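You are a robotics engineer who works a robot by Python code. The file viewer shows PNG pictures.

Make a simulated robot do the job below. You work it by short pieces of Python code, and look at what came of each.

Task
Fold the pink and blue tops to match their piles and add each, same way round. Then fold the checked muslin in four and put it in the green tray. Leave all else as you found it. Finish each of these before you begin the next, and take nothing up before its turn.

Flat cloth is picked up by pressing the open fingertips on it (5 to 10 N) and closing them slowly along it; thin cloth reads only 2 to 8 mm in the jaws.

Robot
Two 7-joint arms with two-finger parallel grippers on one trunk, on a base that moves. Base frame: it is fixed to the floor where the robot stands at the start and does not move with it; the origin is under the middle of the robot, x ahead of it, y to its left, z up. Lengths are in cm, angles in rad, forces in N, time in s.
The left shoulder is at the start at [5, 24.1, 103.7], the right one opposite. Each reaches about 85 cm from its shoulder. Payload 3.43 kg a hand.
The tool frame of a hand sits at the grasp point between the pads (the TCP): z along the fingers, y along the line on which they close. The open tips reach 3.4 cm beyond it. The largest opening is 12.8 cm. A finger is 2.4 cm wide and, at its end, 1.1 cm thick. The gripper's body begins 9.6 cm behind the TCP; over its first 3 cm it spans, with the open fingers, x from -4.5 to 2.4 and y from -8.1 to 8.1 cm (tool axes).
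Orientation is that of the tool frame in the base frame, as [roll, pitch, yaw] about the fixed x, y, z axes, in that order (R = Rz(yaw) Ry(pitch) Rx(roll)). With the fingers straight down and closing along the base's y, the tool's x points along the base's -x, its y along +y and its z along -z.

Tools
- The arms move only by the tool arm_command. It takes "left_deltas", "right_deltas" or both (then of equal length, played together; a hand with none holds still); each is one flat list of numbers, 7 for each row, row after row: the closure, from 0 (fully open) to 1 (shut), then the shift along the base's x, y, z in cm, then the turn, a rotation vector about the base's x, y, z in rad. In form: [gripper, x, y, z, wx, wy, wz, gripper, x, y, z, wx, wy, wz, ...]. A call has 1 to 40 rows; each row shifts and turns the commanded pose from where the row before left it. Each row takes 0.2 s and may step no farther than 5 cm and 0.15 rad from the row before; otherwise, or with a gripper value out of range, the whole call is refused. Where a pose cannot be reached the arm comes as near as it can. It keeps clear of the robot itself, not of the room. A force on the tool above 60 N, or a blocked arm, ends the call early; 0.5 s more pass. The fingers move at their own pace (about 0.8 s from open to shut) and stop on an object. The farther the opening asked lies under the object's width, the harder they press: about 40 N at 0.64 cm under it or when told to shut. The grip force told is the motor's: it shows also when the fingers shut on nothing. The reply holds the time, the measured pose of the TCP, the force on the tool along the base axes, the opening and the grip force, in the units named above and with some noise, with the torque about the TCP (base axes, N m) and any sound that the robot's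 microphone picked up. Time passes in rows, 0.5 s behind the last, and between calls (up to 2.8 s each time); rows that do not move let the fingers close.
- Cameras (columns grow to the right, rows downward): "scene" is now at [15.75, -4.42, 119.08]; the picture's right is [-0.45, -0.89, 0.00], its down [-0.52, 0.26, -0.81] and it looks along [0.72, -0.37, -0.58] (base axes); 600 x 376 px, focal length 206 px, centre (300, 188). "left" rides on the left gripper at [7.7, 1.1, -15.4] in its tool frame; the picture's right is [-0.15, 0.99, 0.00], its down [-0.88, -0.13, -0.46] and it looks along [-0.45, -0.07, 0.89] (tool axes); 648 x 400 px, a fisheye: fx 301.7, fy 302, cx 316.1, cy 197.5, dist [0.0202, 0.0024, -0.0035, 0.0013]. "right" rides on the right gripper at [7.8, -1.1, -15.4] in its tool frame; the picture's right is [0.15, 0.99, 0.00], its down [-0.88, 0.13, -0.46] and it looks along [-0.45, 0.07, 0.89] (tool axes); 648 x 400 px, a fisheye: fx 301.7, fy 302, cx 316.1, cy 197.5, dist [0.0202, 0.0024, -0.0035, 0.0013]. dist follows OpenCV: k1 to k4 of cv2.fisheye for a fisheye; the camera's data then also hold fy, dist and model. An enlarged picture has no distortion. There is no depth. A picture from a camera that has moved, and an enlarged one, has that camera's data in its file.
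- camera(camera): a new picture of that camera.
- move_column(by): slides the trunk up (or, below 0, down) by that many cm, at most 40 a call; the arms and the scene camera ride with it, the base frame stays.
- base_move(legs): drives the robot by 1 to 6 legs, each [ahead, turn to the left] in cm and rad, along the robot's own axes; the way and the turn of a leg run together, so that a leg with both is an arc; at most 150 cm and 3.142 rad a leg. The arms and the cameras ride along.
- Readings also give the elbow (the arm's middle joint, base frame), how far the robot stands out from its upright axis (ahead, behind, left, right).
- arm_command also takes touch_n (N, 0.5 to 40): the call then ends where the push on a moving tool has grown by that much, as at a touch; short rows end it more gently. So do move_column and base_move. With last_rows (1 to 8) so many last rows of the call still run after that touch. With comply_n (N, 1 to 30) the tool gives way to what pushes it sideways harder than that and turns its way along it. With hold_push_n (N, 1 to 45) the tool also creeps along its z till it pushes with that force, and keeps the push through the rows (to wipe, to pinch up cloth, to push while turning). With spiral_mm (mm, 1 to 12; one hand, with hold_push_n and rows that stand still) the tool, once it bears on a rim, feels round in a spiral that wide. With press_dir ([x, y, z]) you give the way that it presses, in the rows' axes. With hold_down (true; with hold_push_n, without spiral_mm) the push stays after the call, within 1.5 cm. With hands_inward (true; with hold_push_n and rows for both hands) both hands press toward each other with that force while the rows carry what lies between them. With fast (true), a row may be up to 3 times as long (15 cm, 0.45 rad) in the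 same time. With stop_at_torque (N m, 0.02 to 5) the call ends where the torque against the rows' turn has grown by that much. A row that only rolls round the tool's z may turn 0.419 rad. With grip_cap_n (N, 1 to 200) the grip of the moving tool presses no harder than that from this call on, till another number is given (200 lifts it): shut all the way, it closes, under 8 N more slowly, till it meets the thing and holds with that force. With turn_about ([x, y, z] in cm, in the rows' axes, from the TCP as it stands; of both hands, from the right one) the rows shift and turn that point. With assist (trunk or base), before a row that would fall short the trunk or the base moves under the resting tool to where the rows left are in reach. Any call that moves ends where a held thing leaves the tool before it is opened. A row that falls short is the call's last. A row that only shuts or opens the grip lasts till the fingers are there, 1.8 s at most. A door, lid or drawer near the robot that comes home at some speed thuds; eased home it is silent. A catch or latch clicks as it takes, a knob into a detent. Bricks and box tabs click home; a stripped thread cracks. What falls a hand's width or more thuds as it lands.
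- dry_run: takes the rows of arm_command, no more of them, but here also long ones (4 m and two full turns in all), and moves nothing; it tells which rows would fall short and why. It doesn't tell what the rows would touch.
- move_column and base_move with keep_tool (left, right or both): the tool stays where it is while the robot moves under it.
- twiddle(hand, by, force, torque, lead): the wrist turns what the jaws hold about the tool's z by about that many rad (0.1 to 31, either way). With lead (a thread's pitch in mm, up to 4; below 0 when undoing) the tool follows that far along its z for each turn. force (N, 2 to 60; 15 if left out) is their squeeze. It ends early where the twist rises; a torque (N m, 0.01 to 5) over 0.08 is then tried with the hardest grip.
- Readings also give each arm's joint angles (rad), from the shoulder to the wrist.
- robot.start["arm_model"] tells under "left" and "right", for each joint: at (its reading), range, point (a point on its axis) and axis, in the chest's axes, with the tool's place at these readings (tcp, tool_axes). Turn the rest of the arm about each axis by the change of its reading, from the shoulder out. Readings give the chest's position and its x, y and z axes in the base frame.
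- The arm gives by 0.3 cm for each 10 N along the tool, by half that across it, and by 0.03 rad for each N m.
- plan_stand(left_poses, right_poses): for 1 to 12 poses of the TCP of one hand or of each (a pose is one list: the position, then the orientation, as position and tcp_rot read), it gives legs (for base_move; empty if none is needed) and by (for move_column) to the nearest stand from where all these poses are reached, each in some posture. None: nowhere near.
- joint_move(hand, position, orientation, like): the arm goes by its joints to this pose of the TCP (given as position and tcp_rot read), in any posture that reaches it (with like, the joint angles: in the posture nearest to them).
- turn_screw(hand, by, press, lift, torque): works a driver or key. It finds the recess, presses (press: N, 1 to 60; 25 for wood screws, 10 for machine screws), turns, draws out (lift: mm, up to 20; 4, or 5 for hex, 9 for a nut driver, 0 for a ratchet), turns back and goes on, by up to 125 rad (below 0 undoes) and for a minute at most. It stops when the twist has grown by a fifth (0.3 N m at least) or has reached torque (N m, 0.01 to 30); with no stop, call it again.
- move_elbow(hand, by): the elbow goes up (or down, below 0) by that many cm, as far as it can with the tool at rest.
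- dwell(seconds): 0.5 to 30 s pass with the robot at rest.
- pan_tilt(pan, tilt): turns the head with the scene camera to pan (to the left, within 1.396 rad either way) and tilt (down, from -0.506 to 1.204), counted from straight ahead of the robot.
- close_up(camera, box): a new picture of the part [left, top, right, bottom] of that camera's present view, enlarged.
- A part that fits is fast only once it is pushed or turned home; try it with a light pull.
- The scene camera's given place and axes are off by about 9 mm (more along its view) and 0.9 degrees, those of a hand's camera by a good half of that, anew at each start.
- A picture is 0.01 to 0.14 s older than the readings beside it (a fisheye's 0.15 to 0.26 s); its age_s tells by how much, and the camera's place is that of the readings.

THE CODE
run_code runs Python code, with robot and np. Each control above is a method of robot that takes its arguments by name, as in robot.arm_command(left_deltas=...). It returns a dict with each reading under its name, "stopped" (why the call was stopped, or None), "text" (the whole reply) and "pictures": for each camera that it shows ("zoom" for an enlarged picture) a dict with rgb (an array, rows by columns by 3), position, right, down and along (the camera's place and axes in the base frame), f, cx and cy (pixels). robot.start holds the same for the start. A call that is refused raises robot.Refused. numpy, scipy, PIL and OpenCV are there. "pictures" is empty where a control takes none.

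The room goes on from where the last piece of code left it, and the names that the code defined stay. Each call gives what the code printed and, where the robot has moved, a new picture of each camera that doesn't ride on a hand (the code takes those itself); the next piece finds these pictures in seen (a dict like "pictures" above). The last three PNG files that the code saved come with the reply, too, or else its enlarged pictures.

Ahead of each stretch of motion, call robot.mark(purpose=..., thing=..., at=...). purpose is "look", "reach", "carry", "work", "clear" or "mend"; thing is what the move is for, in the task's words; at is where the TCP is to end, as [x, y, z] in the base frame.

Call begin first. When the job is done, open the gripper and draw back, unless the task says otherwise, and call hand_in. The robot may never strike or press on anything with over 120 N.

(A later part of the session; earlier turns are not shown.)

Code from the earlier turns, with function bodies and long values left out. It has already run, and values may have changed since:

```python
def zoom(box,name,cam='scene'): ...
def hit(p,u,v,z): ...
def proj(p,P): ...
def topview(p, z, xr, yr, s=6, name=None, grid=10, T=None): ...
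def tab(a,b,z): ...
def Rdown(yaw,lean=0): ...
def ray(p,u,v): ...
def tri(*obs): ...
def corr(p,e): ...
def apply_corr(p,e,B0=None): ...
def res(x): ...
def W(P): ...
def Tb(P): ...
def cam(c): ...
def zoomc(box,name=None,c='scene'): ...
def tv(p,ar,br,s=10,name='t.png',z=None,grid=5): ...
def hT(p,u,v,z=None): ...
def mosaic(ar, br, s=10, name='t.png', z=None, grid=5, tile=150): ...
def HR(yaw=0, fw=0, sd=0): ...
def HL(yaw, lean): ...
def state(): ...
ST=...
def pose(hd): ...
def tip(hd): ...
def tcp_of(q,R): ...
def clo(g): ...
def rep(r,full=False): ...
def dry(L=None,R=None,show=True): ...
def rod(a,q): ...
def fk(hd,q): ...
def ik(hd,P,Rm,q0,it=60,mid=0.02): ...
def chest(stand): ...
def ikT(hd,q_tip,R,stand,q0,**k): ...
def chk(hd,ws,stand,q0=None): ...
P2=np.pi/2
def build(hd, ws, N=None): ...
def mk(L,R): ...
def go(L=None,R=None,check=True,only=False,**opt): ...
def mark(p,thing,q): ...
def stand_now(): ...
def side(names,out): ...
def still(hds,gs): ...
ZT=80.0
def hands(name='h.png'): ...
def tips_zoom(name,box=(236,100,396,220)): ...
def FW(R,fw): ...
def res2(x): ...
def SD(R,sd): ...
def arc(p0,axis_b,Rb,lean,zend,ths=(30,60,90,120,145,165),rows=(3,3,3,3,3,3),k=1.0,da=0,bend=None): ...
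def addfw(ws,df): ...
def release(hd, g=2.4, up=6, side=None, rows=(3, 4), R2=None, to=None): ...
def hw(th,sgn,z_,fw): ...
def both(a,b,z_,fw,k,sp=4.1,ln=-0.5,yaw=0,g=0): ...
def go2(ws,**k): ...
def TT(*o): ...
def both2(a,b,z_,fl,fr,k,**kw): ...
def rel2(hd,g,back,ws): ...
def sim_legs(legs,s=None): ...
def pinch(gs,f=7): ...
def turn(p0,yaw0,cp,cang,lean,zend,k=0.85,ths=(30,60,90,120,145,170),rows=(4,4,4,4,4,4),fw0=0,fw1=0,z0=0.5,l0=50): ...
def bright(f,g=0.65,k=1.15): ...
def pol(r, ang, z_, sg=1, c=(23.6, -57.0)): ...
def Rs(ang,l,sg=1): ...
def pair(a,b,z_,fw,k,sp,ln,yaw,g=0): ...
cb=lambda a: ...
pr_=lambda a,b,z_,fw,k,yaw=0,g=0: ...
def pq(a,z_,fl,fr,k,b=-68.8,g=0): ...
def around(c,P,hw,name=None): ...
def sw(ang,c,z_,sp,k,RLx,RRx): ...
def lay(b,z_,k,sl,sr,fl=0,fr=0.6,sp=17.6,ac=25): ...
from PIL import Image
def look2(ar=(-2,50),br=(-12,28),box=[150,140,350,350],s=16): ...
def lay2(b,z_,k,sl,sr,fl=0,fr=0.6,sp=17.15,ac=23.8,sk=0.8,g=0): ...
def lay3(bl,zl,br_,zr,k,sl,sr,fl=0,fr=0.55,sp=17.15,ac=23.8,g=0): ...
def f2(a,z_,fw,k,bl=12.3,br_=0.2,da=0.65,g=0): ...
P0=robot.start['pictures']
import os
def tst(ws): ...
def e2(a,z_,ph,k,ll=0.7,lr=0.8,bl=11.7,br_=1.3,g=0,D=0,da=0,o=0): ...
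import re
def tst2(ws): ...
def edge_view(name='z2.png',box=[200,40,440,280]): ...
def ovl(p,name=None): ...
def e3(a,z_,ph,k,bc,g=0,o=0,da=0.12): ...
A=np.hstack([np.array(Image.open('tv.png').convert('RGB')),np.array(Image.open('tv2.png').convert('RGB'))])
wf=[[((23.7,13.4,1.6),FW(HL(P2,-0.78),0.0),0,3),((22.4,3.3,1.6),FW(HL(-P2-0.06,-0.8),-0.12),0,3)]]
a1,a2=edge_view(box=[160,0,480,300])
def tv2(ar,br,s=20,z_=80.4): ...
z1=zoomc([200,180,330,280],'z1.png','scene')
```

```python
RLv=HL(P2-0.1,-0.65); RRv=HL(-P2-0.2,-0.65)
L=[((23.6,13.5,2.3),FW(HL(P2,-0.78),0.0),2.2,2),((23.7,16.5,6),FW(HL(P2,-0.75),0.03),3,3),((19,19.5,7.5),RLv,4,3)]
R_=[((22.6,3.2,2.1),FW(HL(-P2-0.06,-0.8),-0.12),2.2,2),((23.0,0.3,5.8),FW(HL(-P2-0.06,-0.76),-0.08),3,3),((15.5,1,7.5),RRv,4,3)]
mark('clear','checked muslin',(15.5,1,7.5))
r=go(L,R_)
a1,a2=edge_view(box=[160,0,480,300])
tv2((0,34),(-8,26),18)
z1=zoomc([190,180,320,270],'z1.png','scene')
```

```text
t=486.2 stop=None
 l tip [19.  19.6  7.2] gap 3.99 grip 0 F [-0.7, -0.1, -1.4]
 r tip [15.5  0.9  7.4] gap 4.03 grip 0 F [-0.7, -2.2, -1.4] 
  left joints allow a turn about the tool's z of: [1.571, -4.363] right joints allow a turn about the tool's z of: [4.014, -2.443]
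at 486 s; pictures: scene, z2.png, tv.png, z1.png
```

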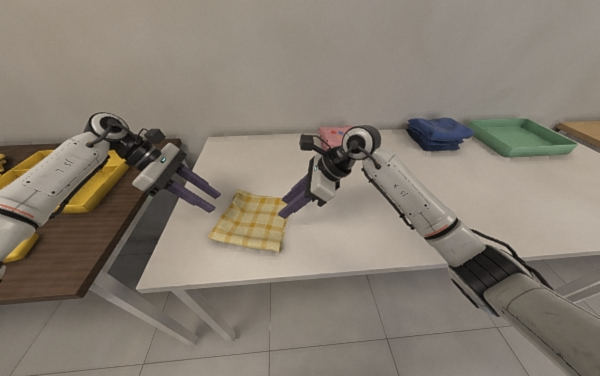

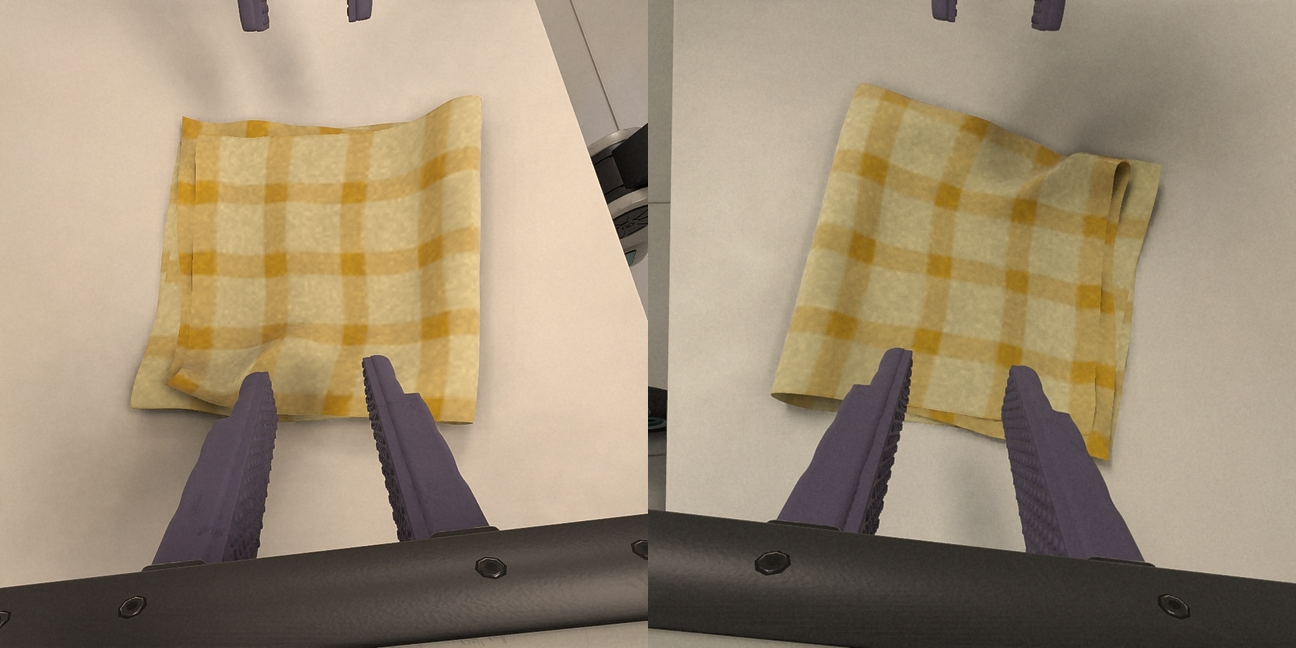

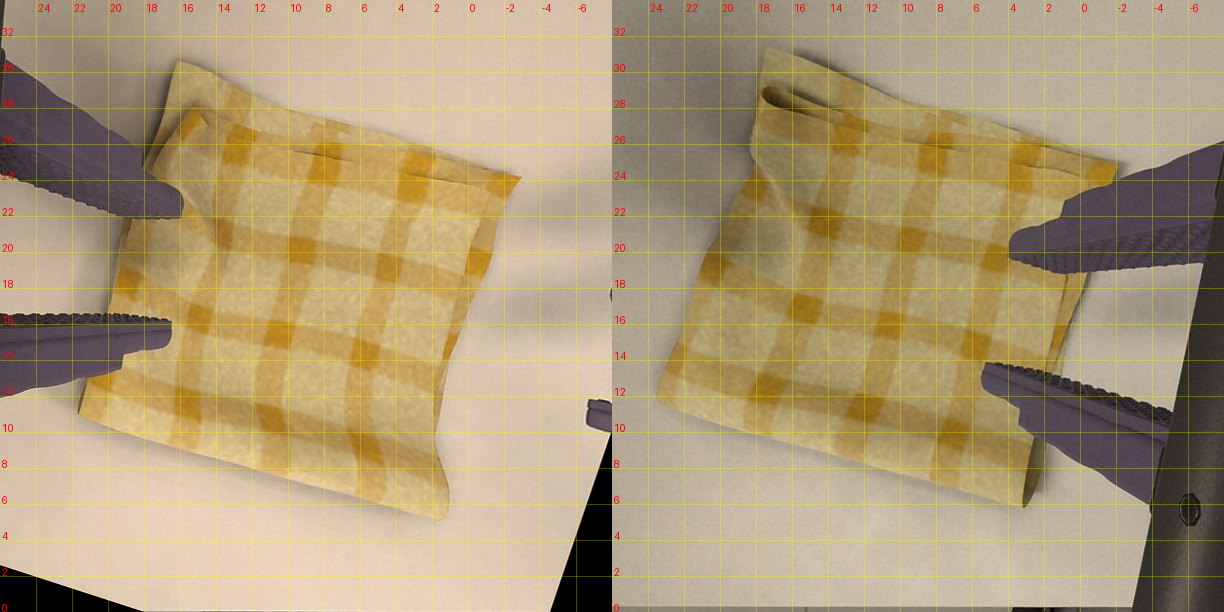

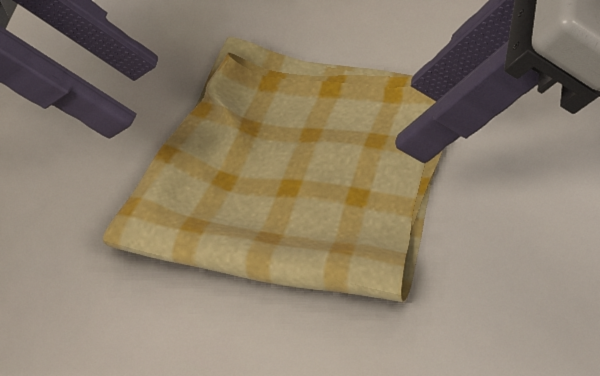

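```python
th=-0.275
RLp=HL(P2+th,-0.65); RRp=HL(-P2+th,-0.65); RLq=HL(P2,-0.65); RRq=HL(-P2,-0.65)
wa=[[((18.3,14.6,4.2),RLp,4,3),((15.9,4.6,4.2),RRp,4,3)],[((18.3,13.9,1.9),RLp,4,2),((15.9,5.3,1.9),RRp,4,2)]]
wd=[[((6.0,6.5,1.9),RLq,4,9),((6.0,-2.45,1.9),RRq,4,9)]]
def e4(a,z_,ph,k,g=0,o=0,ln=0.65,bc=2.0,sp=5.0): return e2(a,z_,ph,k,ll=ln,lr=ln,bl=bc+sp,br_=bc-sp,g=g,o=o)
wg=[e4(4,6,0.2,3,g=6,o=0.5),e4(-4.5,5.5,0.6,4,g=7,o=1.2),e4(-5.8,2,0.95,3,g=7,o=1.2),e4(-4.6,0.8,1.05,2,g=7,o=1),e4(0.3,0.6,1.05,3,g=7),e4(-0.7,0.7,1.05,3,g=2)]
print(tst2(wa+wd+wg))
for ln in (0.7,0.75):
    wg_=[e4(4,6,0.2,3,g=6,o=0.5,ln=ln),e4(-4.5,5.5,0.6,4,g=7,o=1.2,ln=ln),e4(-5.8,2,0.95,3,g=7,o=1.2,ln=ln),e4(-4.6,0.8,1.05,2,g=7,o=1,ln=ln),e4(0.3,0.6,1.05,3,g=7,ln=ln),e4(-0.7,0.7,1.05,3,g=2,ln=ln)]
    print(ln,tst2(wa+wd+wg_))
```

```text
L5,6 R5,6,7
0.7 L5,6,7 R5,6,7
0.75 R5,6,7
at 486 s; pictures: scene
```

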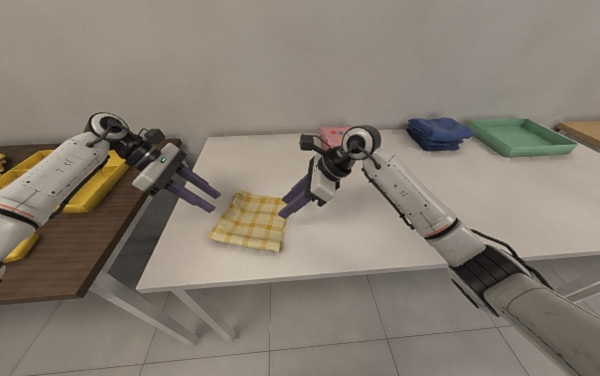

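```python
mark('reach','checked muslin',(15.9,5.3,1.9))
r=go2(wa)
pl,pr=tip('left'),tip('right')
L=[(pl,RLp,4,4),((6.0,6.5,pl[2]),RLq,4,9)]; R_=[(pr,RRp,4,4),((6.0,-2.45,pr[2]),RRq,4,9)]
mark('work','checked muslin',(6.0,-2.45,1.2))
r=go(L,R_,hold_push_n=5,press_dir=[0,0,-1])
a1,a2=edge_view(box=[160,0,480,300])
tv2((-8,24),(-12,16),20)
z1=zoomc([210,215,340,305],'z1.png','scene')
```

```text
t=488.3 stop=None
 l tip [18.4 13.9  1.9] gap 3.99 grip 0 F [-0.6, -0.8, -0.1]
 r tip [16.   5.5  2.1] gap 4.03 grip 0 F [-0.3, -2.4, -0.5] 
  left joints allow a turn about the tool's z of: [1.396, -4.538] right joints allow a turn about the tool's z of: [3.491, -2.618]
t=491.4 stop=None
 l tip [6.1 6.4 0.9] gap 3.99 grip 0 F [0.9, 0.8, 4.1]
 r tip [ 6.  -2.4  0.9] gap 4.03 grip 0 F [-0.1, -0.9, 7.3] 
  left joints allow a turn about the tool's z of: [2.094, -3.84] right joints allow a turn about the tool's z of: [4.189, -2.269]
at 491 s; pictures: scene, z2.png, tv.png, z1.png
```

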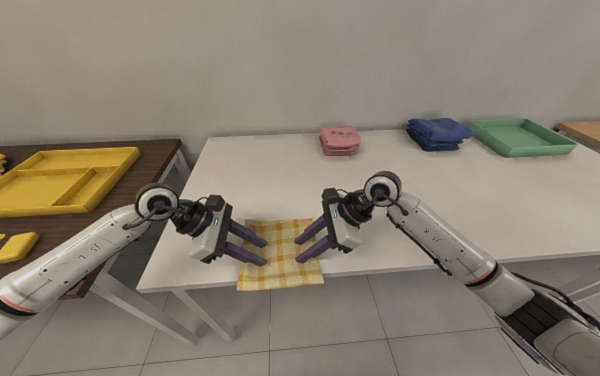

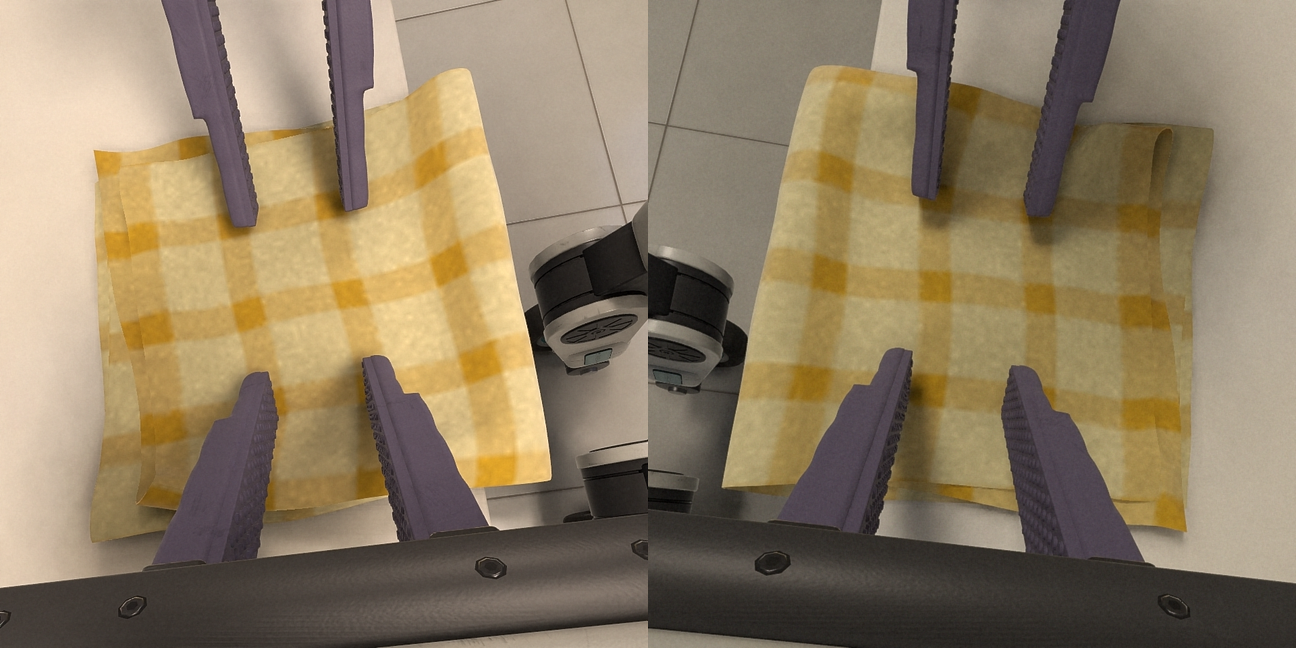

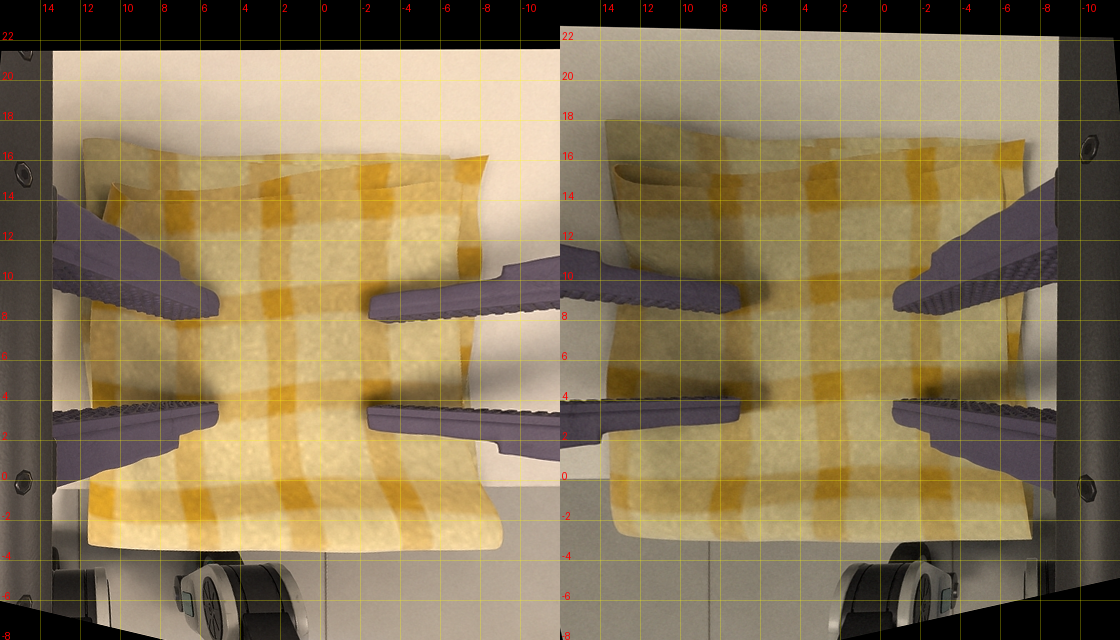

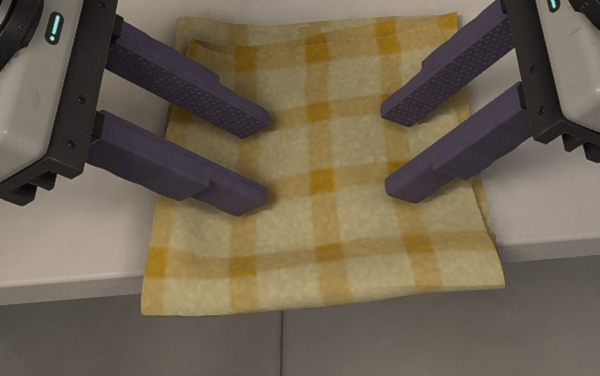

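```python
def gp(l1,l2,ph,bc=2.3):
    k=dict(bc=bc)
    return [e4(5.5,5.2,0.1,3,g=5,o=0.3,ln=0.5*(0.65+l1),**k),e4(-3.5,6.2,0.5,4,g=7,o=1.2,ln=l1,**k),e4(-6.0,2.8,0.85,3,g=7,o=1.5,ln=l1,**k),e4(-4.8,0.8,ph,2,g=7,o=1,ln=0.5*(l1+l2),**k)],[e4(0.3,0.6,ph,3,g=7,ln=l2,**k),e4(-1.05,0.6,ph,6,g=2,ln=l2,**k),e4(-1.5,8,0.9,3,ln=l2,**k),e4(0,24,0.6,5,ln=l2,**k)]
for l1 in (0.8,0.9):
  for l2 in (0.62,0.7,0.78):
    for ph in (0.95,1.05):
        A_,B_=gp(l1,l2,ph)
        try:
            kw,_=mk([w[0] for w in A_+B_],[w[1] for w in A_+B_]); tx=robot.dry_run(**kw)['text']
            print(l1,l2,ph,'ok' if 'every row' in tx else re.findall(r'(left|right) hand would fall short: row ([0-9, ]+)\(row \d+: ([^;]+);',tx))
        except Exception as e: print(l1,l2,ph,e)
```

```text
0.8 0.62 0.95 [('left', '24, 25, 26, 27, 28, 29 ', 'joint 4 at its end (1 is at the shoulder)'), ('right', '11, 24, 25, 26, 27, 28, 29 ', "the arm would meet the robot's body")]
0.8 0.62 1.05 [('left', '24, 25, 26, 27, 28, 29 ', 'joint 4 at its end (1 is at the shoulder)'), ('right', '11, 12, 23, 24, 25, 26, 27, 28, 29 ', "the arm would meet the robot's body")]
0.8 0.7 0.95 [('left', '24, 25, 26, 27, 28, 29 ', 'joint 4 at its end (1 is at the shoulder)'), ('right', '24, 25, 26, 27, 28, 29 ', 'joint 4 at its end (1 is at the shoulder)')]
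0.8 0.7 1.05 [('left', '24, 25, 26, 27, 28, 29 ', 'joint 4 at its end (1 is at the shoulder)'), ('right', '11, 12, 24, 25, 26, 27, 28, 29 ', "the arm would meet the robot's body")]
0.8 0.78 0.95 [('left', '25, 26, 27, 28, 29 ', 'joint 4 at its end (1 is at the shoulder)'), ('right', '25, 26, 27, 28, 29 ', 'joint 4 at its end (1 is at the shoulder)')]
0.8 0.78 1.05 [('left', '25, 26, 27, 28, 29 ', 'joint 4 at its end (1 is at the shoulder)'), ('right', '12, 24, 25, 26, 27, 28, 29 ', "the arm would meet the robot's body")]
0.9 0.62 0.95 [('left', '24, 25, 26, 27, 28, 29 ', 'joint 4 at its end (1 is at the shoulder)'), ('right', '24, 25, 26, 27, 28, 29 ', 'joint 4 at its end (1 is at the shoulder)')]
0.9 0.62 1.05 [('left', '24, 25, 26, 27, 28, 29 ', 'joint 4 at its end (1 is at the shoulder)'), ('right', '12, 24, 25, 26, 27, 28, 29 ', "the arm would meet the robot's body")]
0.9 0.7 0.95 [('left', '24, 25, 26, 27, 28, 29 ', 'joint 4 at its end (1 is at the shoulder)'), ('right', '24, 25, 26, 27, 28, 29 ', 'joint 4 at its end (1 is at the shoulder)')]
0.9 0.7 1.05 [('left', '24, 25, 26, 27, 28, 29 ', 'joint 4 at its end (1 is at the shoulder)'), ('right', '24, 25, 26, 27, 28, 29 ', 'joint 4 at its end (1 is at the shoulder)')]
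0.9 0.78 0.95 [('left', '25, 26, 27, 28, 29 ', 'joint 4 at its end (1 is at the shoulder)'), ('right', '25, 26, 27, 28, 29 ', 'joint 4 at its end (1 is at the shoulder)')]
0.9 0.78 1.05 [('left', '25, 26, 27, 28, 29 ', 'joint 4 at its end (1 is at the shoulder)'), ('right', '25, 26, 27, 28, 29 ', 'joint 4 at its end (1 is at the shoulder)')]
at 491 s; pictures: scene
```

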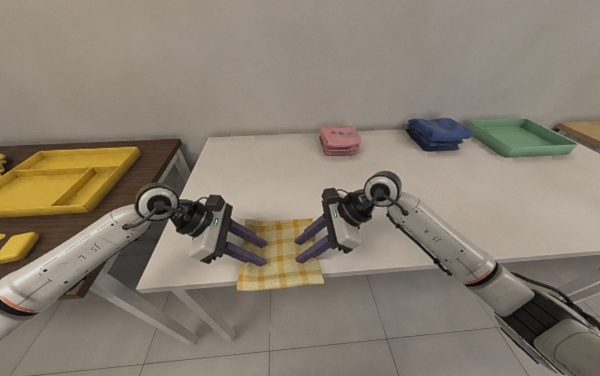

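```python
A_,B_=gp(0.9,0.66,1.0)
k=dict(bc=2.3,ln=0.66)
B_=[e4(0.3,0.6,1.0,3,g=7,**k),e4(-1.05,0.6,1.0,6,g=2,**k),e4(-0.8,8,0.7,3,**k),e4(4,19,0.4,4,**k),e4(13,25,0.45,3,**k)]
go2(A_+B_,only=True)
mark('reach','checked muslin',(-4.8,-3.7,0.8))
r=go2(A_)
a1,a2=edge_view(box=[160,0,480,300])
z1=zoomc([210,215,340,330],'z1.png','scene')
```

```text
DRY: right hand would fall short: row 24, 25 (row 24: joint 4 at its end (1 is at the shoulder); short by 1.2 cm and 0.035 rad; another posture of the arm reaches the last pose; with assist the robot looks for a place from which the rows are in reach)
t=494.2 stop=None
 l tip [-4.8  8.4  0.4] gap 7.00 grip 0 F [-1.6, 0.1, -0.5]
 r tip [-4.9 -3.7  0.4] gap 7.00 grip 0 F [-2.9, -2.9, -1.0] 
  left joints allow a turn about the tool's z of: [1.92, -3.665] right joints allow a turn about the tool's z of: [2.443, -1.92]
at 494 s; pictures: scene, z2.png, z1.png
```

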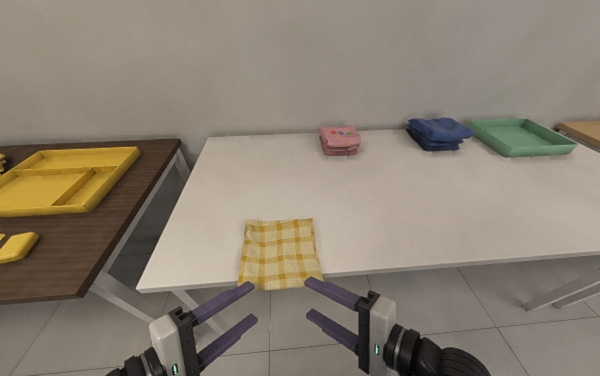

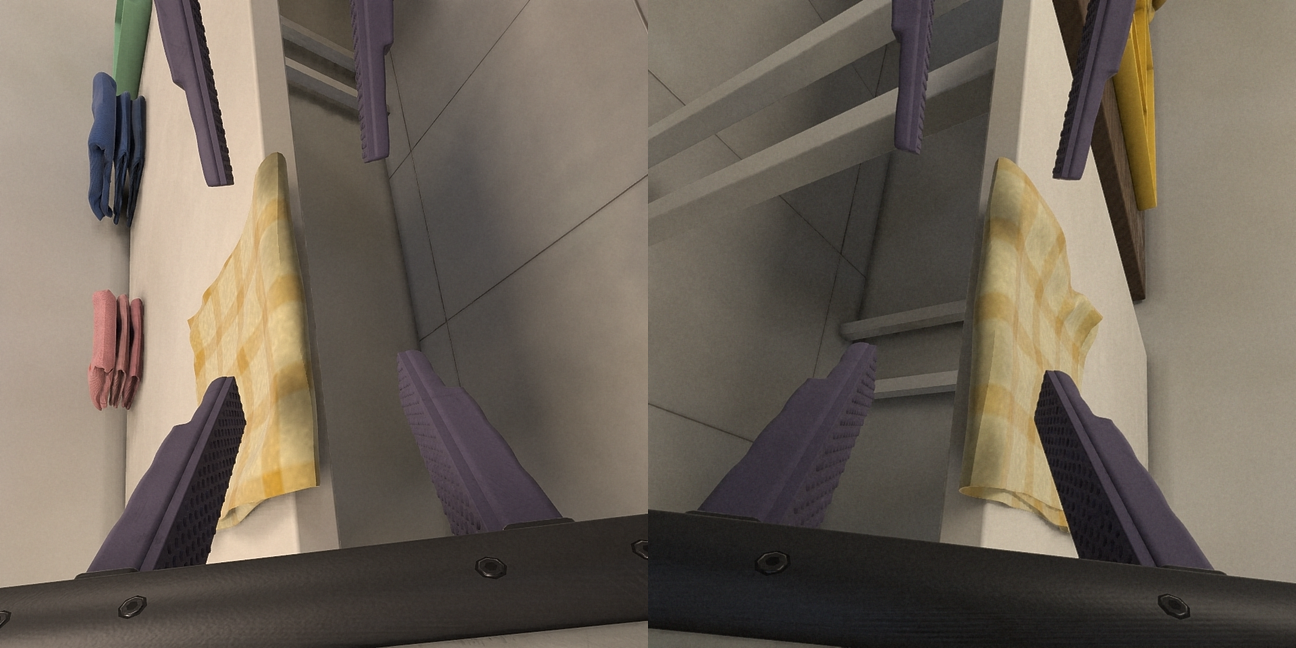

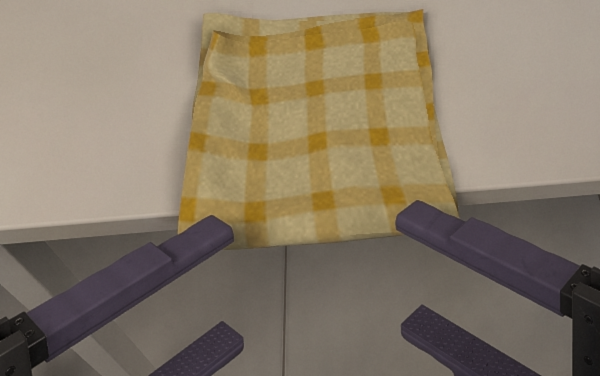

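```python
print('left',TT((a1,319,486),(a2,352,159)),'right',TT((a1,279,153),(a2,312,489)))
k=dict(bc=2.35,ln=0.66,sp=5.0)
ws=[e4(0.3,0.45,1.0,4,g=7,**k),e4(-0.95,0.5,1.0,6,g=2.2,**k),e4(-0.95,0.5,1.0,1,g=0,**k),e4(-0.95,0.5,1.0,1,g=0,**k)]
mark('reach','checked muslin',(-0.95,-2.65,0.5))
r=go2(ws)
a1,a2=edge_view(box=[200,40,440,280])
z1=zoomc([210,215,340,330],'z1.png','scene')
```

```text
left (array([-2.2, 12.2, -0.3]), [0.27, 0.27]) right (array([-2.7, -7.6, -0. ]), [0.1, 0.1])
t=502.8 stop=None
 l tip [-0.9  7.3  0.7] gap 0.40 grip 8 F [0.1, -1.1, 2.4]
 r tip [-0.8 -2.7  0.8] gap 0.46 grip 12 F [-0.9, -1.8, 1.8] 
  left joints allow a turn about the tool's z of: [1.92, -1.745] right joints allow a turn about the tool's z of: [1.222, -1.745]
at 503 s; pictures: scene, z2.png, z1.png
```

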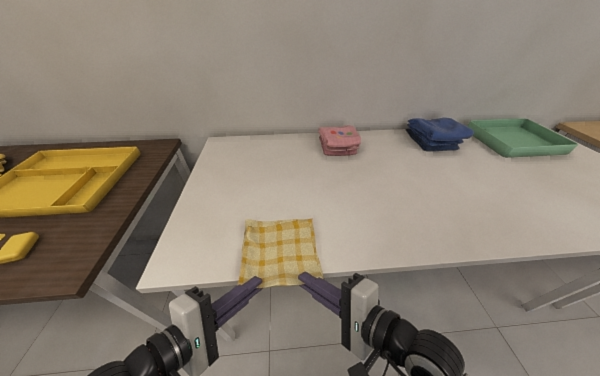

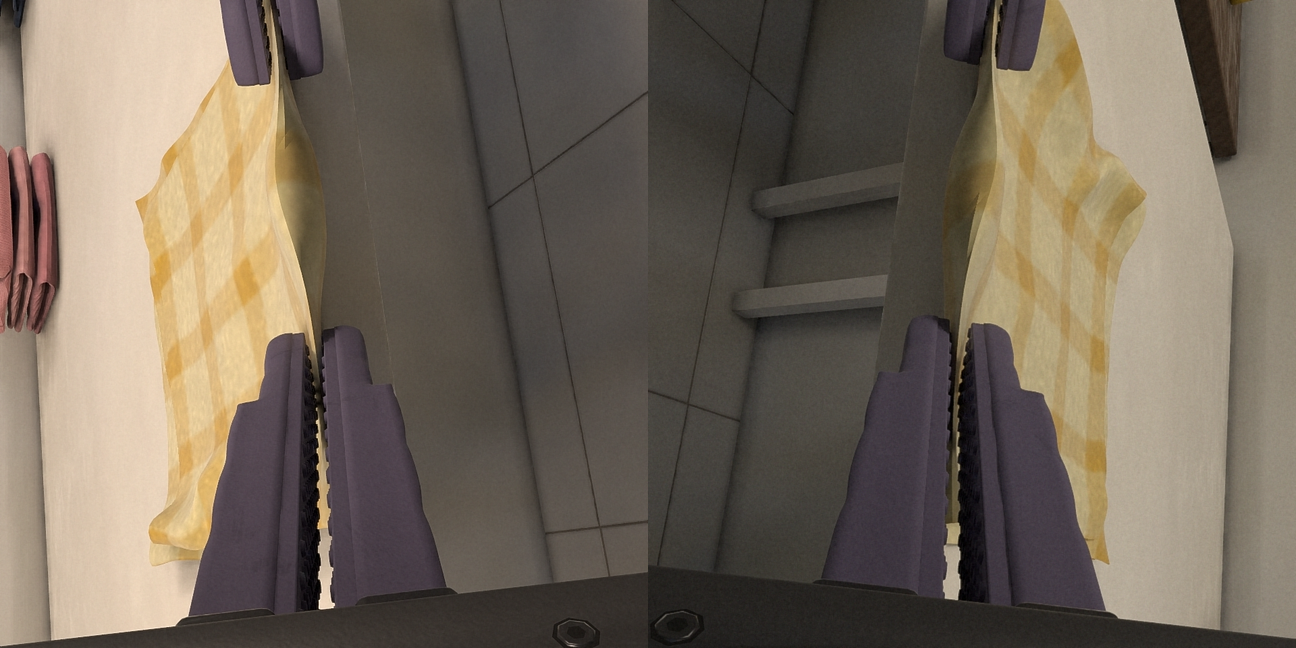

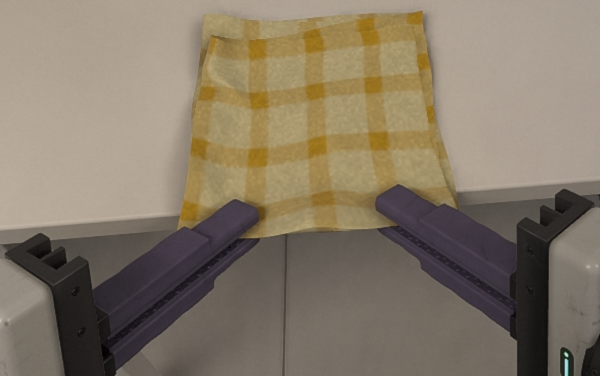

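```python
ws=[e4(-0.3,7,0.65,3,**k),e4(4,18,0.3,4,**k),e4(13,25,0.35,4,**k)]
mark('carry','checked muslin',(13,-2.65,25))
r=go2(ws)
cl,cr=hands('h1.png')
z1=zoomc([200,100,380,270],'z1.png','scene')
z2=zoomc([420,80,600,200],'z2.png','scene')
print(stand_now(), ST['stands out'])
```

```text
t=505.6 stop=None
 l tip [12.9  7.3 24.9] gap 0.36 grip 7 F [-0.4, -0.8, -0.1]
 r tip [12.9 -2.7 24.7] gap 0.36 grip 8 F [-1.7, -1.7, -1.5] 
  left joints allow a turn about the tool's z of: [2.269, -3.84] right joints allow a turn about the tool's z of: [3.665, -2.269]
(np.float64(-38.353243670379705), np.float64(1.0015987023150048), 0.022999999999999993, np.float64(115.96)) [55.0, 28.0, 44.0, 44.0]
at 508 s; pictures: scene, h1.png, z1.png, z2.png
```

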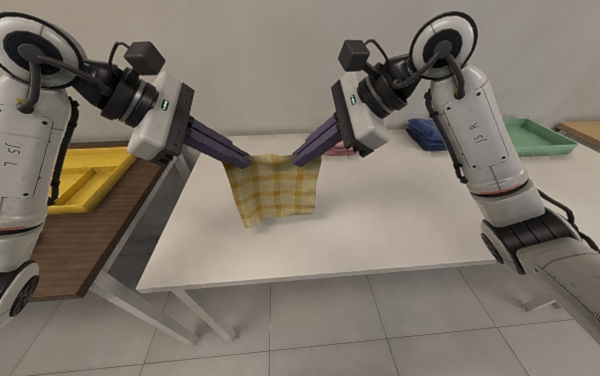

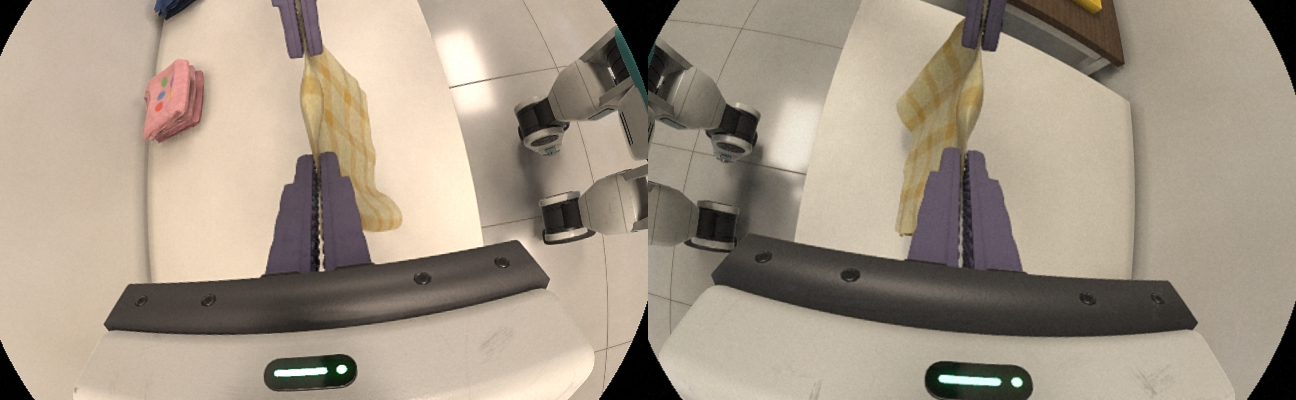

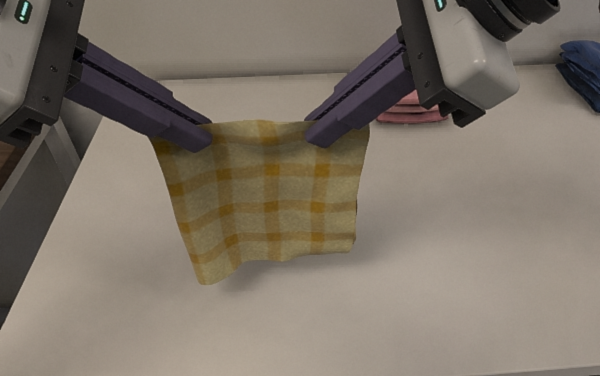

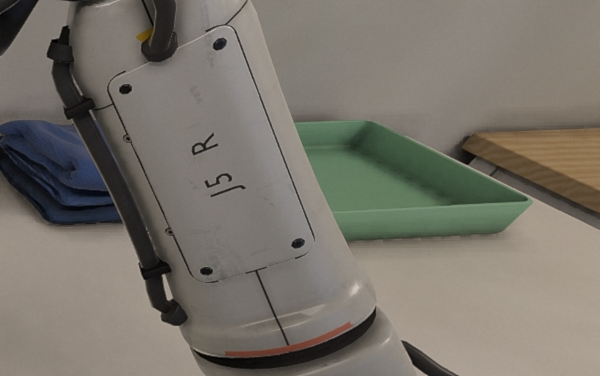

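```python
print([ (Tb(np.array(ST[hd+'_elbow'])).round(1)) for hd in('left','right')])
tv(P0['scene'],(-40,90),(-280,-60),4,'tv.png',80,10)
legs=[[6,-1.594],[84.5,0],[28.5,1.571]]
sim_legs(legs)
```

```text
[array([ -8.8,  38.3, 103. ]), array([ -7.3, -35.2, 103.1])]
-34.5 -2.8 -1.571
-34.5 -87.3 -1.571
-16.4 -105.4 -0.0
at 508 s; pictures: tv.png
```

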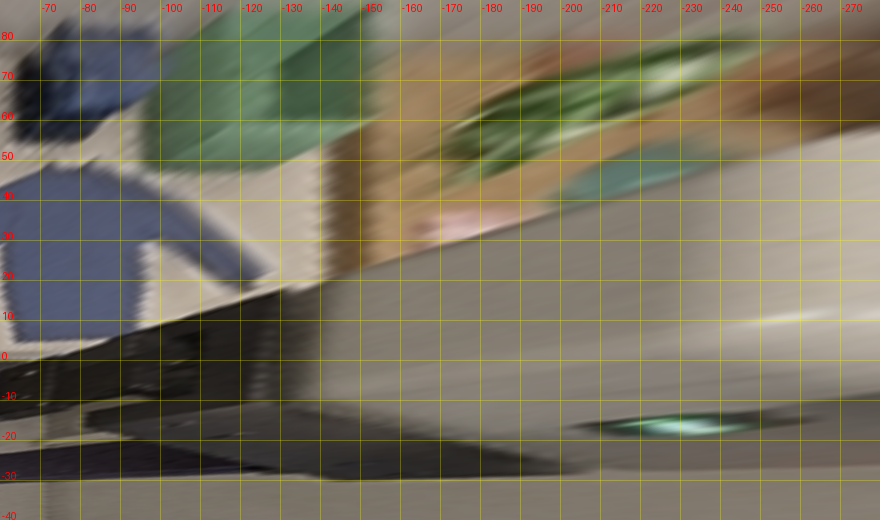

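```python
def bp(p,u,v,z_):
    d=np.array(p['along'])+(u-p['cx'])/p['f']*np.array(p['right'])+(v-p['cy'])/p['f']*np.array(p['down'])
    o=np.array(p['position']); X=o+d*(ZT+z_-o[2])/d[2]; return Tb(X)[:2].round(1)
ps=cam('scene')
print([bp(ps,*uv,4.5) for uv in((511,149),(578,144),(519,118),(469,121))])
print(bp(z2,533,201,4.5),bp(z2,372,120,4.5),bp(z2,505,231,0))
```

```text
[array([ 41.2, -90. ]), array([  42.5, -120.6]), array([  67.5, -117.6]), array([ 66.4, -90.5])]
[  42.4 -120.8] [  66.9 -121.4] [  42.1 -120.9]
at 508 s; pictures: none, as the robot has not moved
```

```python
legs=[[6,-1.594],[84.8,0],[27.5,1.571]]
sim_legs(legs)
mark('carry','checked muslin',(34,-109.5,25))
r=rep(robot.base_move(legs=legs))
print(stand_now())
cl,cr=hands('h1.png')
ps=cam('scene'); Image.fromarray(ps['rgb']).resize((1200,752),Image.LANCZOS).save('s0.png')
```

```text
-34.5 -2.8 -1.571
-34.5 -87.6 -1.571
-17.0 -105.1 -0.0
t=519.8 stop=None
 l tip [ 36.3 -99.4  24.8] gap 0.33 grip 6 F [-0.1, -0.3, -0.1]
 r tip [  36.1 -109.4   24.7] gap 0.36 grip 8 F [-1.9, -0.5, -1.1] 
  cut short: leg 3
(np.float64(-15.038009112959445), np.float64(-104.8435142577668), 0.010000000000000009, np.float64(115.96))
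at 521 s; pictures: scene, h1.png, s0.png
```

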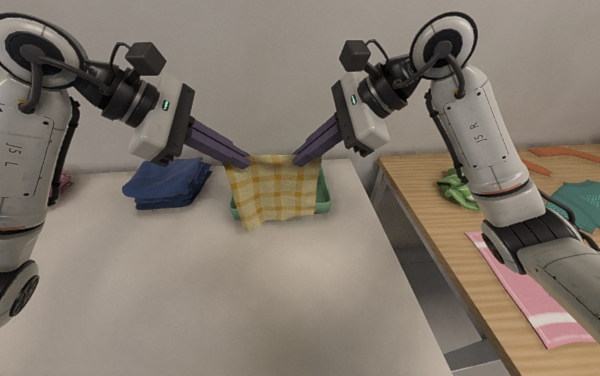

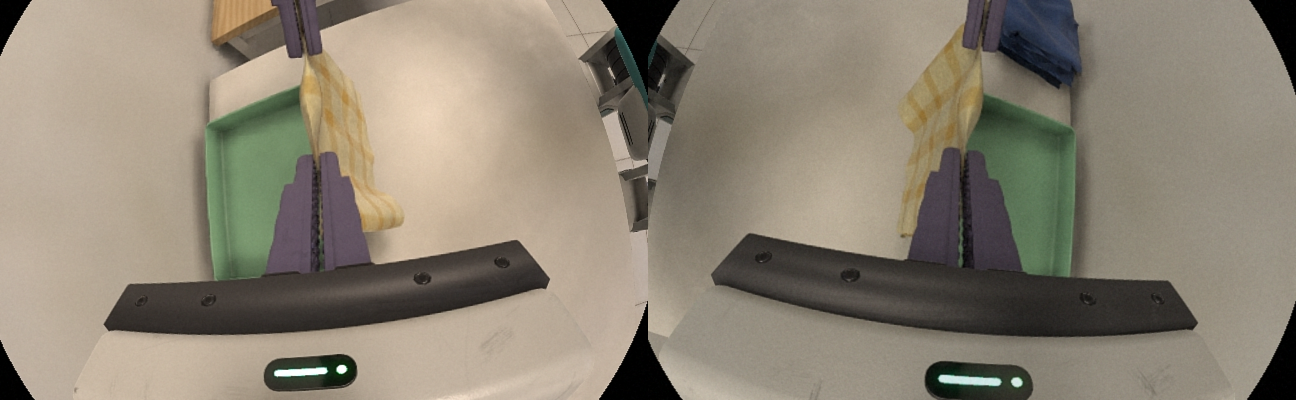

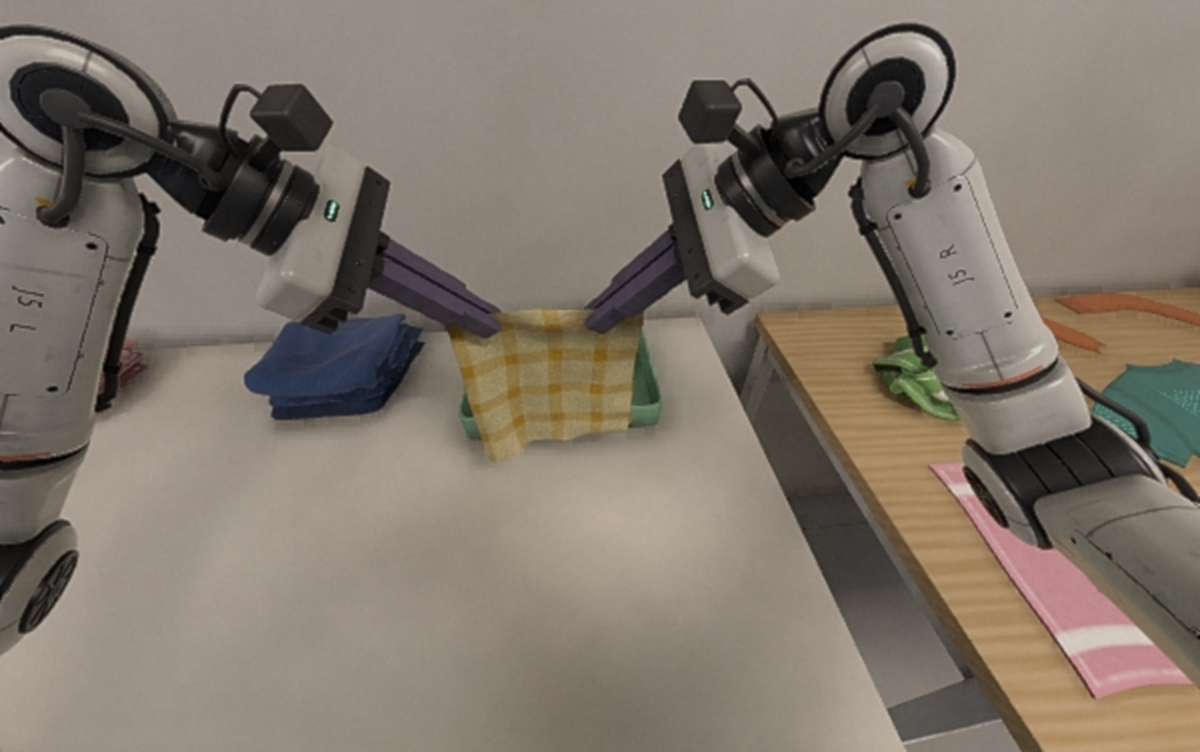

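```python
print(r['text'])
a1=zoomc([190,60,410,290],None,'left'); a2=zoomc([240,60,460,290],None,'right')
Image.fromarray(np.hstack([a1['rgb'],a2['rgb']])).save('z2.png')
z1=zoomc([215,140,345,240],'z1.png','scene')
```

```text
time_s: 519.8
left_position: [118.82, -137.12, 107.33]
left_tcp_rot: [-2.719, -0.614, -1.618]
left_contact_force: [-0.1, -0.3, -0.1]
left_ft_torque: [-0.27, 0.17, -0.16]
left_finger_gap: 0.33
left_grasp_force: 5.8
left_joint angles: [1.033, 0.445, -0.483, 1.819, -1.824, 1.71, -0.719]
left_elbow: [92.5, -113.1, 102.9]
right_position: [121.7, -151.01, 107.25]
right_tcp_rot: [2.721, -0.613, 2.039]
right_contact_force: [-1.9, -0.5, -1.1]
right_ft_torque: [0.39, -0.27, -0.12]
right_finger_gap: 0.36
right_grasp_force: 7.5
right_joint angles: [1.038, 0.456, -0.51, 1.848, -1.836, 1.691, -0.665]
right_elbow: [109.0, -184.7, 103.1]
trunk travel left (down, up): [-33.1, 7.0]
robot x, y, heading: [71.33, -156.03, 0.231]
stands out: [55.0, 28.0, 44.0, 44.0]
chest position: [71.21, -155.59, 115.96]
chest axes: [[0.9744, 0.2248, 0.0003], [-0.2248, 0.9744, 0.0003], [-0.0002, -0.0004, 1.0]]
head pan, tilt: [-0.098, 0.75]
cut short: leg 3
at 521 s; pictures: z2.png, z1.png
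```

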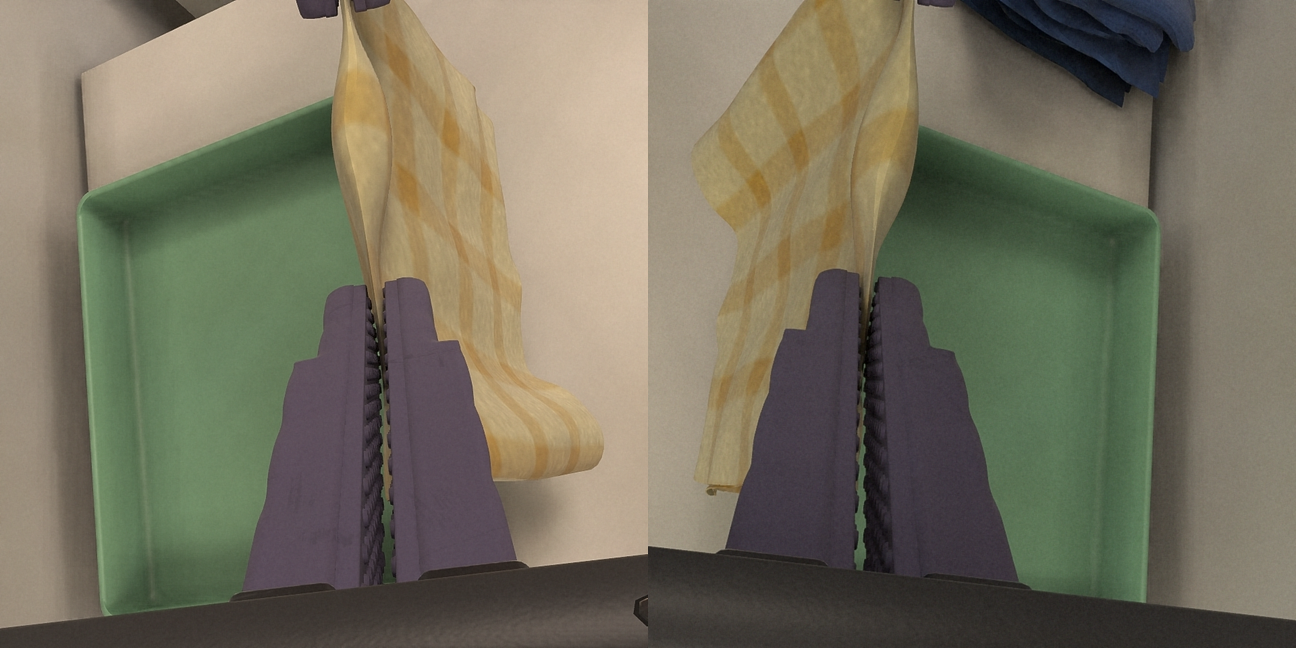

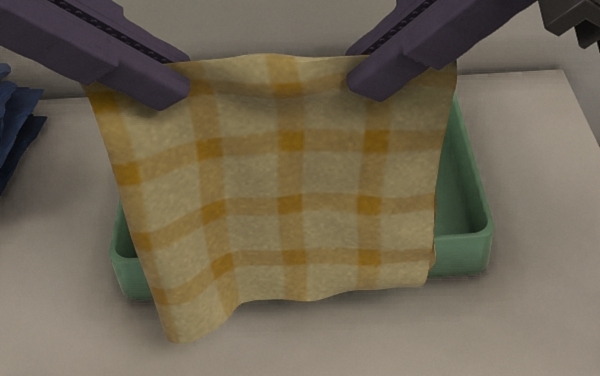

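```python
print('far-left rim',TT((a1,103,612),(a2,509,213)),'floor',TT((a1,152,600),(a2,467,240)))
for z_ in (4.0,4.5,5):
    print(z_,'FR',bp(a1,82,195,z_),'FL',bp(a1,103,612,z_),bp(a2,509,213,z_),'NL',bp(z1,111,252,z_),'NR',bp(z1,492,232,z_))
print('floor FR',bp(a1,125,222,0.4),'FL',bp(a1,152,600,0.4),bp(a2,467,240,0.4),'foot',bp(z1,487,272,0),bp(z1,124,302,0))
print('hang left',TT((a1,603,445),(a2,693-648,148)),TT((a1,603,445),(z1,178,343)),'hang right',TT((a2,697-648,482),(z1,425,286)),TT((a1,494,125),(a2,697-648,482)))
print('top corners',TT((a2,697-648,482),(z1,425,286)))
print(tip('left'),tip('right'))
```

```text
far-left rim (array([ 64.1, -91.4,   7.1]), [0.02, 0.02]) floor (array([ 64.8, -91.5,   2.1]), [0.17, 0.17])
4.0 FR [  66.8 -120.8] FL [ 67.1 -91.2] [ 67.2 -89.4] NL [ 43.2 -90.1] NR [  42.4 -120. ]
4.5 FR [  66.3 -120.5] FL [ 66.6 -91.2] [ 66.7 -89.7] NL [ 42.7 -90.3] NR [  41.9 -119.9]
5 FR [  65.8 -120.1] FL [ 66.1 -91.3] [ 66.2 -90. ] NL [ 42.3 -90.5] NR [  41.5 -119.7]
floor FR [  66.1 -119.7] FL [ 66.1 -91.5] [ 66.6 -90.5] foot [  41.6 -119.9] [ 41.4 -90.5]
hang left (array([ 33.5, -96.5,   6.3]), [0.02, 0.02]) (array([ 33.5, -96.4,   5. ]), [0.19, 0.19]) hang right (array([  36.4, -113.5,    5.4]), [0.22, 0.22]) (array([  35.9, -113.3,    7.6]), [0.18, 0.18])
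top corners (array([  36.4, -113.5,    5.4]), [0.22, 0.22])
[ 36.334 -99.351  24.795] [  36.137 -109.372   24.711]
at 521 s; pictures: none, as the robot has not moved
```

```python
k=dict(bc=-105.1,ln=0.66,sp=5.1)
w1=[e4(44,28,0.65,3,**k),e4(55,26,0.95,3,**k),e4(59.5,20.5,1.05,3,**k)]
w2=[e4(57.5,15,0.95,3,**k),e4(51.5,8,0.65,3,**k),e4(47,3,0.38,3,**k),e4(46.1,1.9,0.33,2,**k)]
go2(w1+w2,only=True)
mark('carry','checked muslin',(59.5,-110.2,20.5))
r=go2(w1)
a1,a2=edge_view(box=[200,0,520,300])
z1=zoomc([220,120,350,230],'z1.png','scene')
```

```text
DRY: every row is in reach
t=523.1 stop=None
 l tip [  59.5 -100.    20.5] gap 0.33 grip 6 F [-1.7, -0.7, -0.4]
 r tip [  59.5 -110.1   20.5] gap 0.36 grip 7 F [-2.3, -1.1, -1.8] 
  left joints allow a turn about the tool's z of: [1.571, -3.665] right joints allow a turn about the tool's z of: [3.84, -1.571]
at 526 s; pictures: scene, z2.png, z1.png
```

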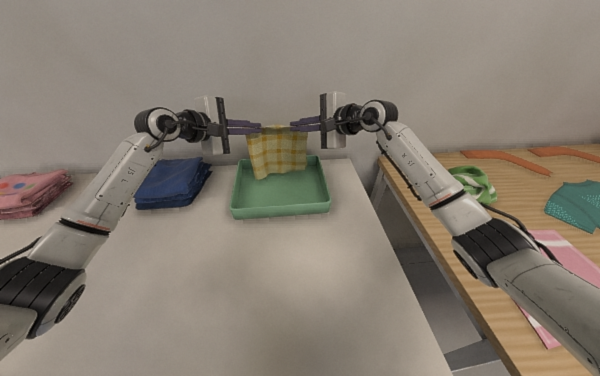

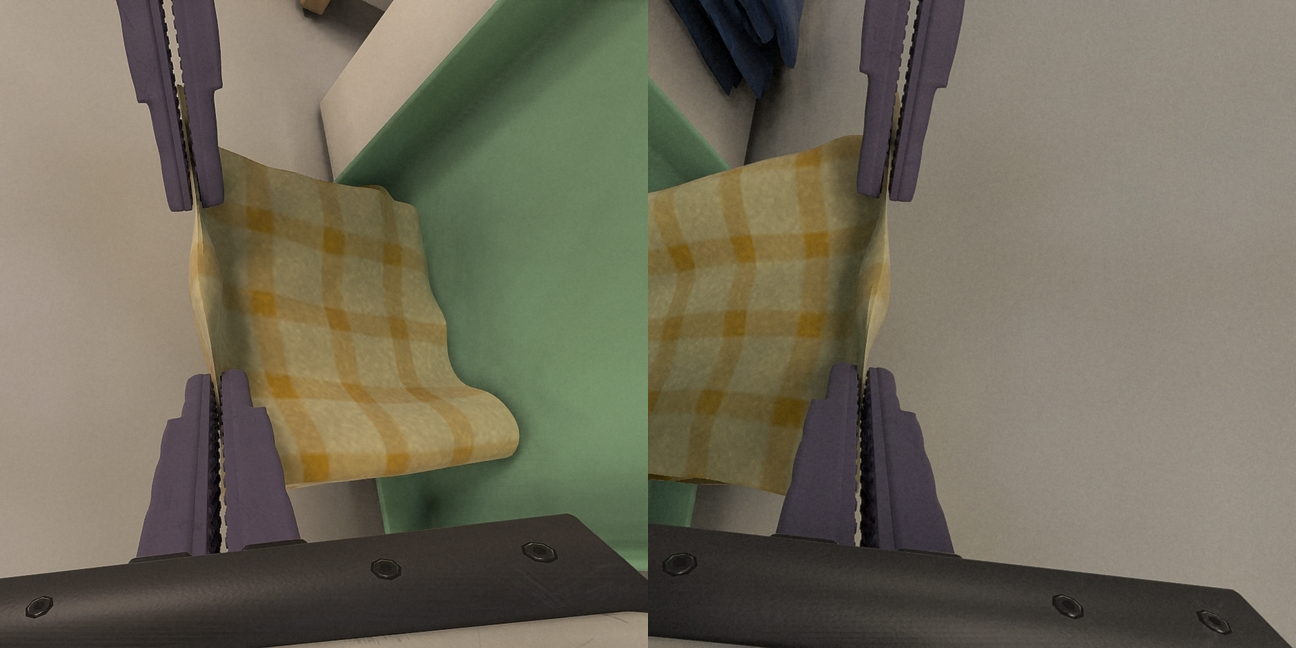

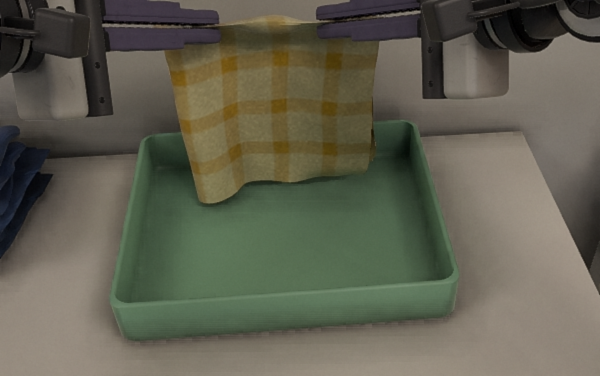

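```python
print('left bulge',TT((a1,519,436),(z1,210,204)),'right corner',TT((a1,414,207),(z1,369,169)),'mid',TT((a1,446,327),(z1,280,182)))
for z_ in (4.5,5.3):
    print(z_,[bp(z1,*uv,z_) for uv in((111,298),(459,274),(415,122),(143,136))])
print([bp(z1,*uv,0) for uv in((124,339),(452,316))])
```

```text
left bulge (array([ 58.2, -97.4,   1. ]), [0.02, 0.02]) right corner (array([  60.3, -114.4,    2.8]), [0.09, 0.09]) mid (array([  60. , -105. ,    2.4]), [0.41, 0.41])
4.5 [array([ 42.6, -90.3]), array([  42.5, -120.1]), array([  66. , -120.1]), array([ 66.2, -90.3])]
5.3 [array([ 41.9, -90.6]), array([  41.8, -119.9]), array([  64.8, -119.9]), array([ 65.1, -90.6])]
[array([ 41.8, -90.6]), array([  41.6, -119.7])]
at 526 s; pictures: none, as the robot has not moved
```

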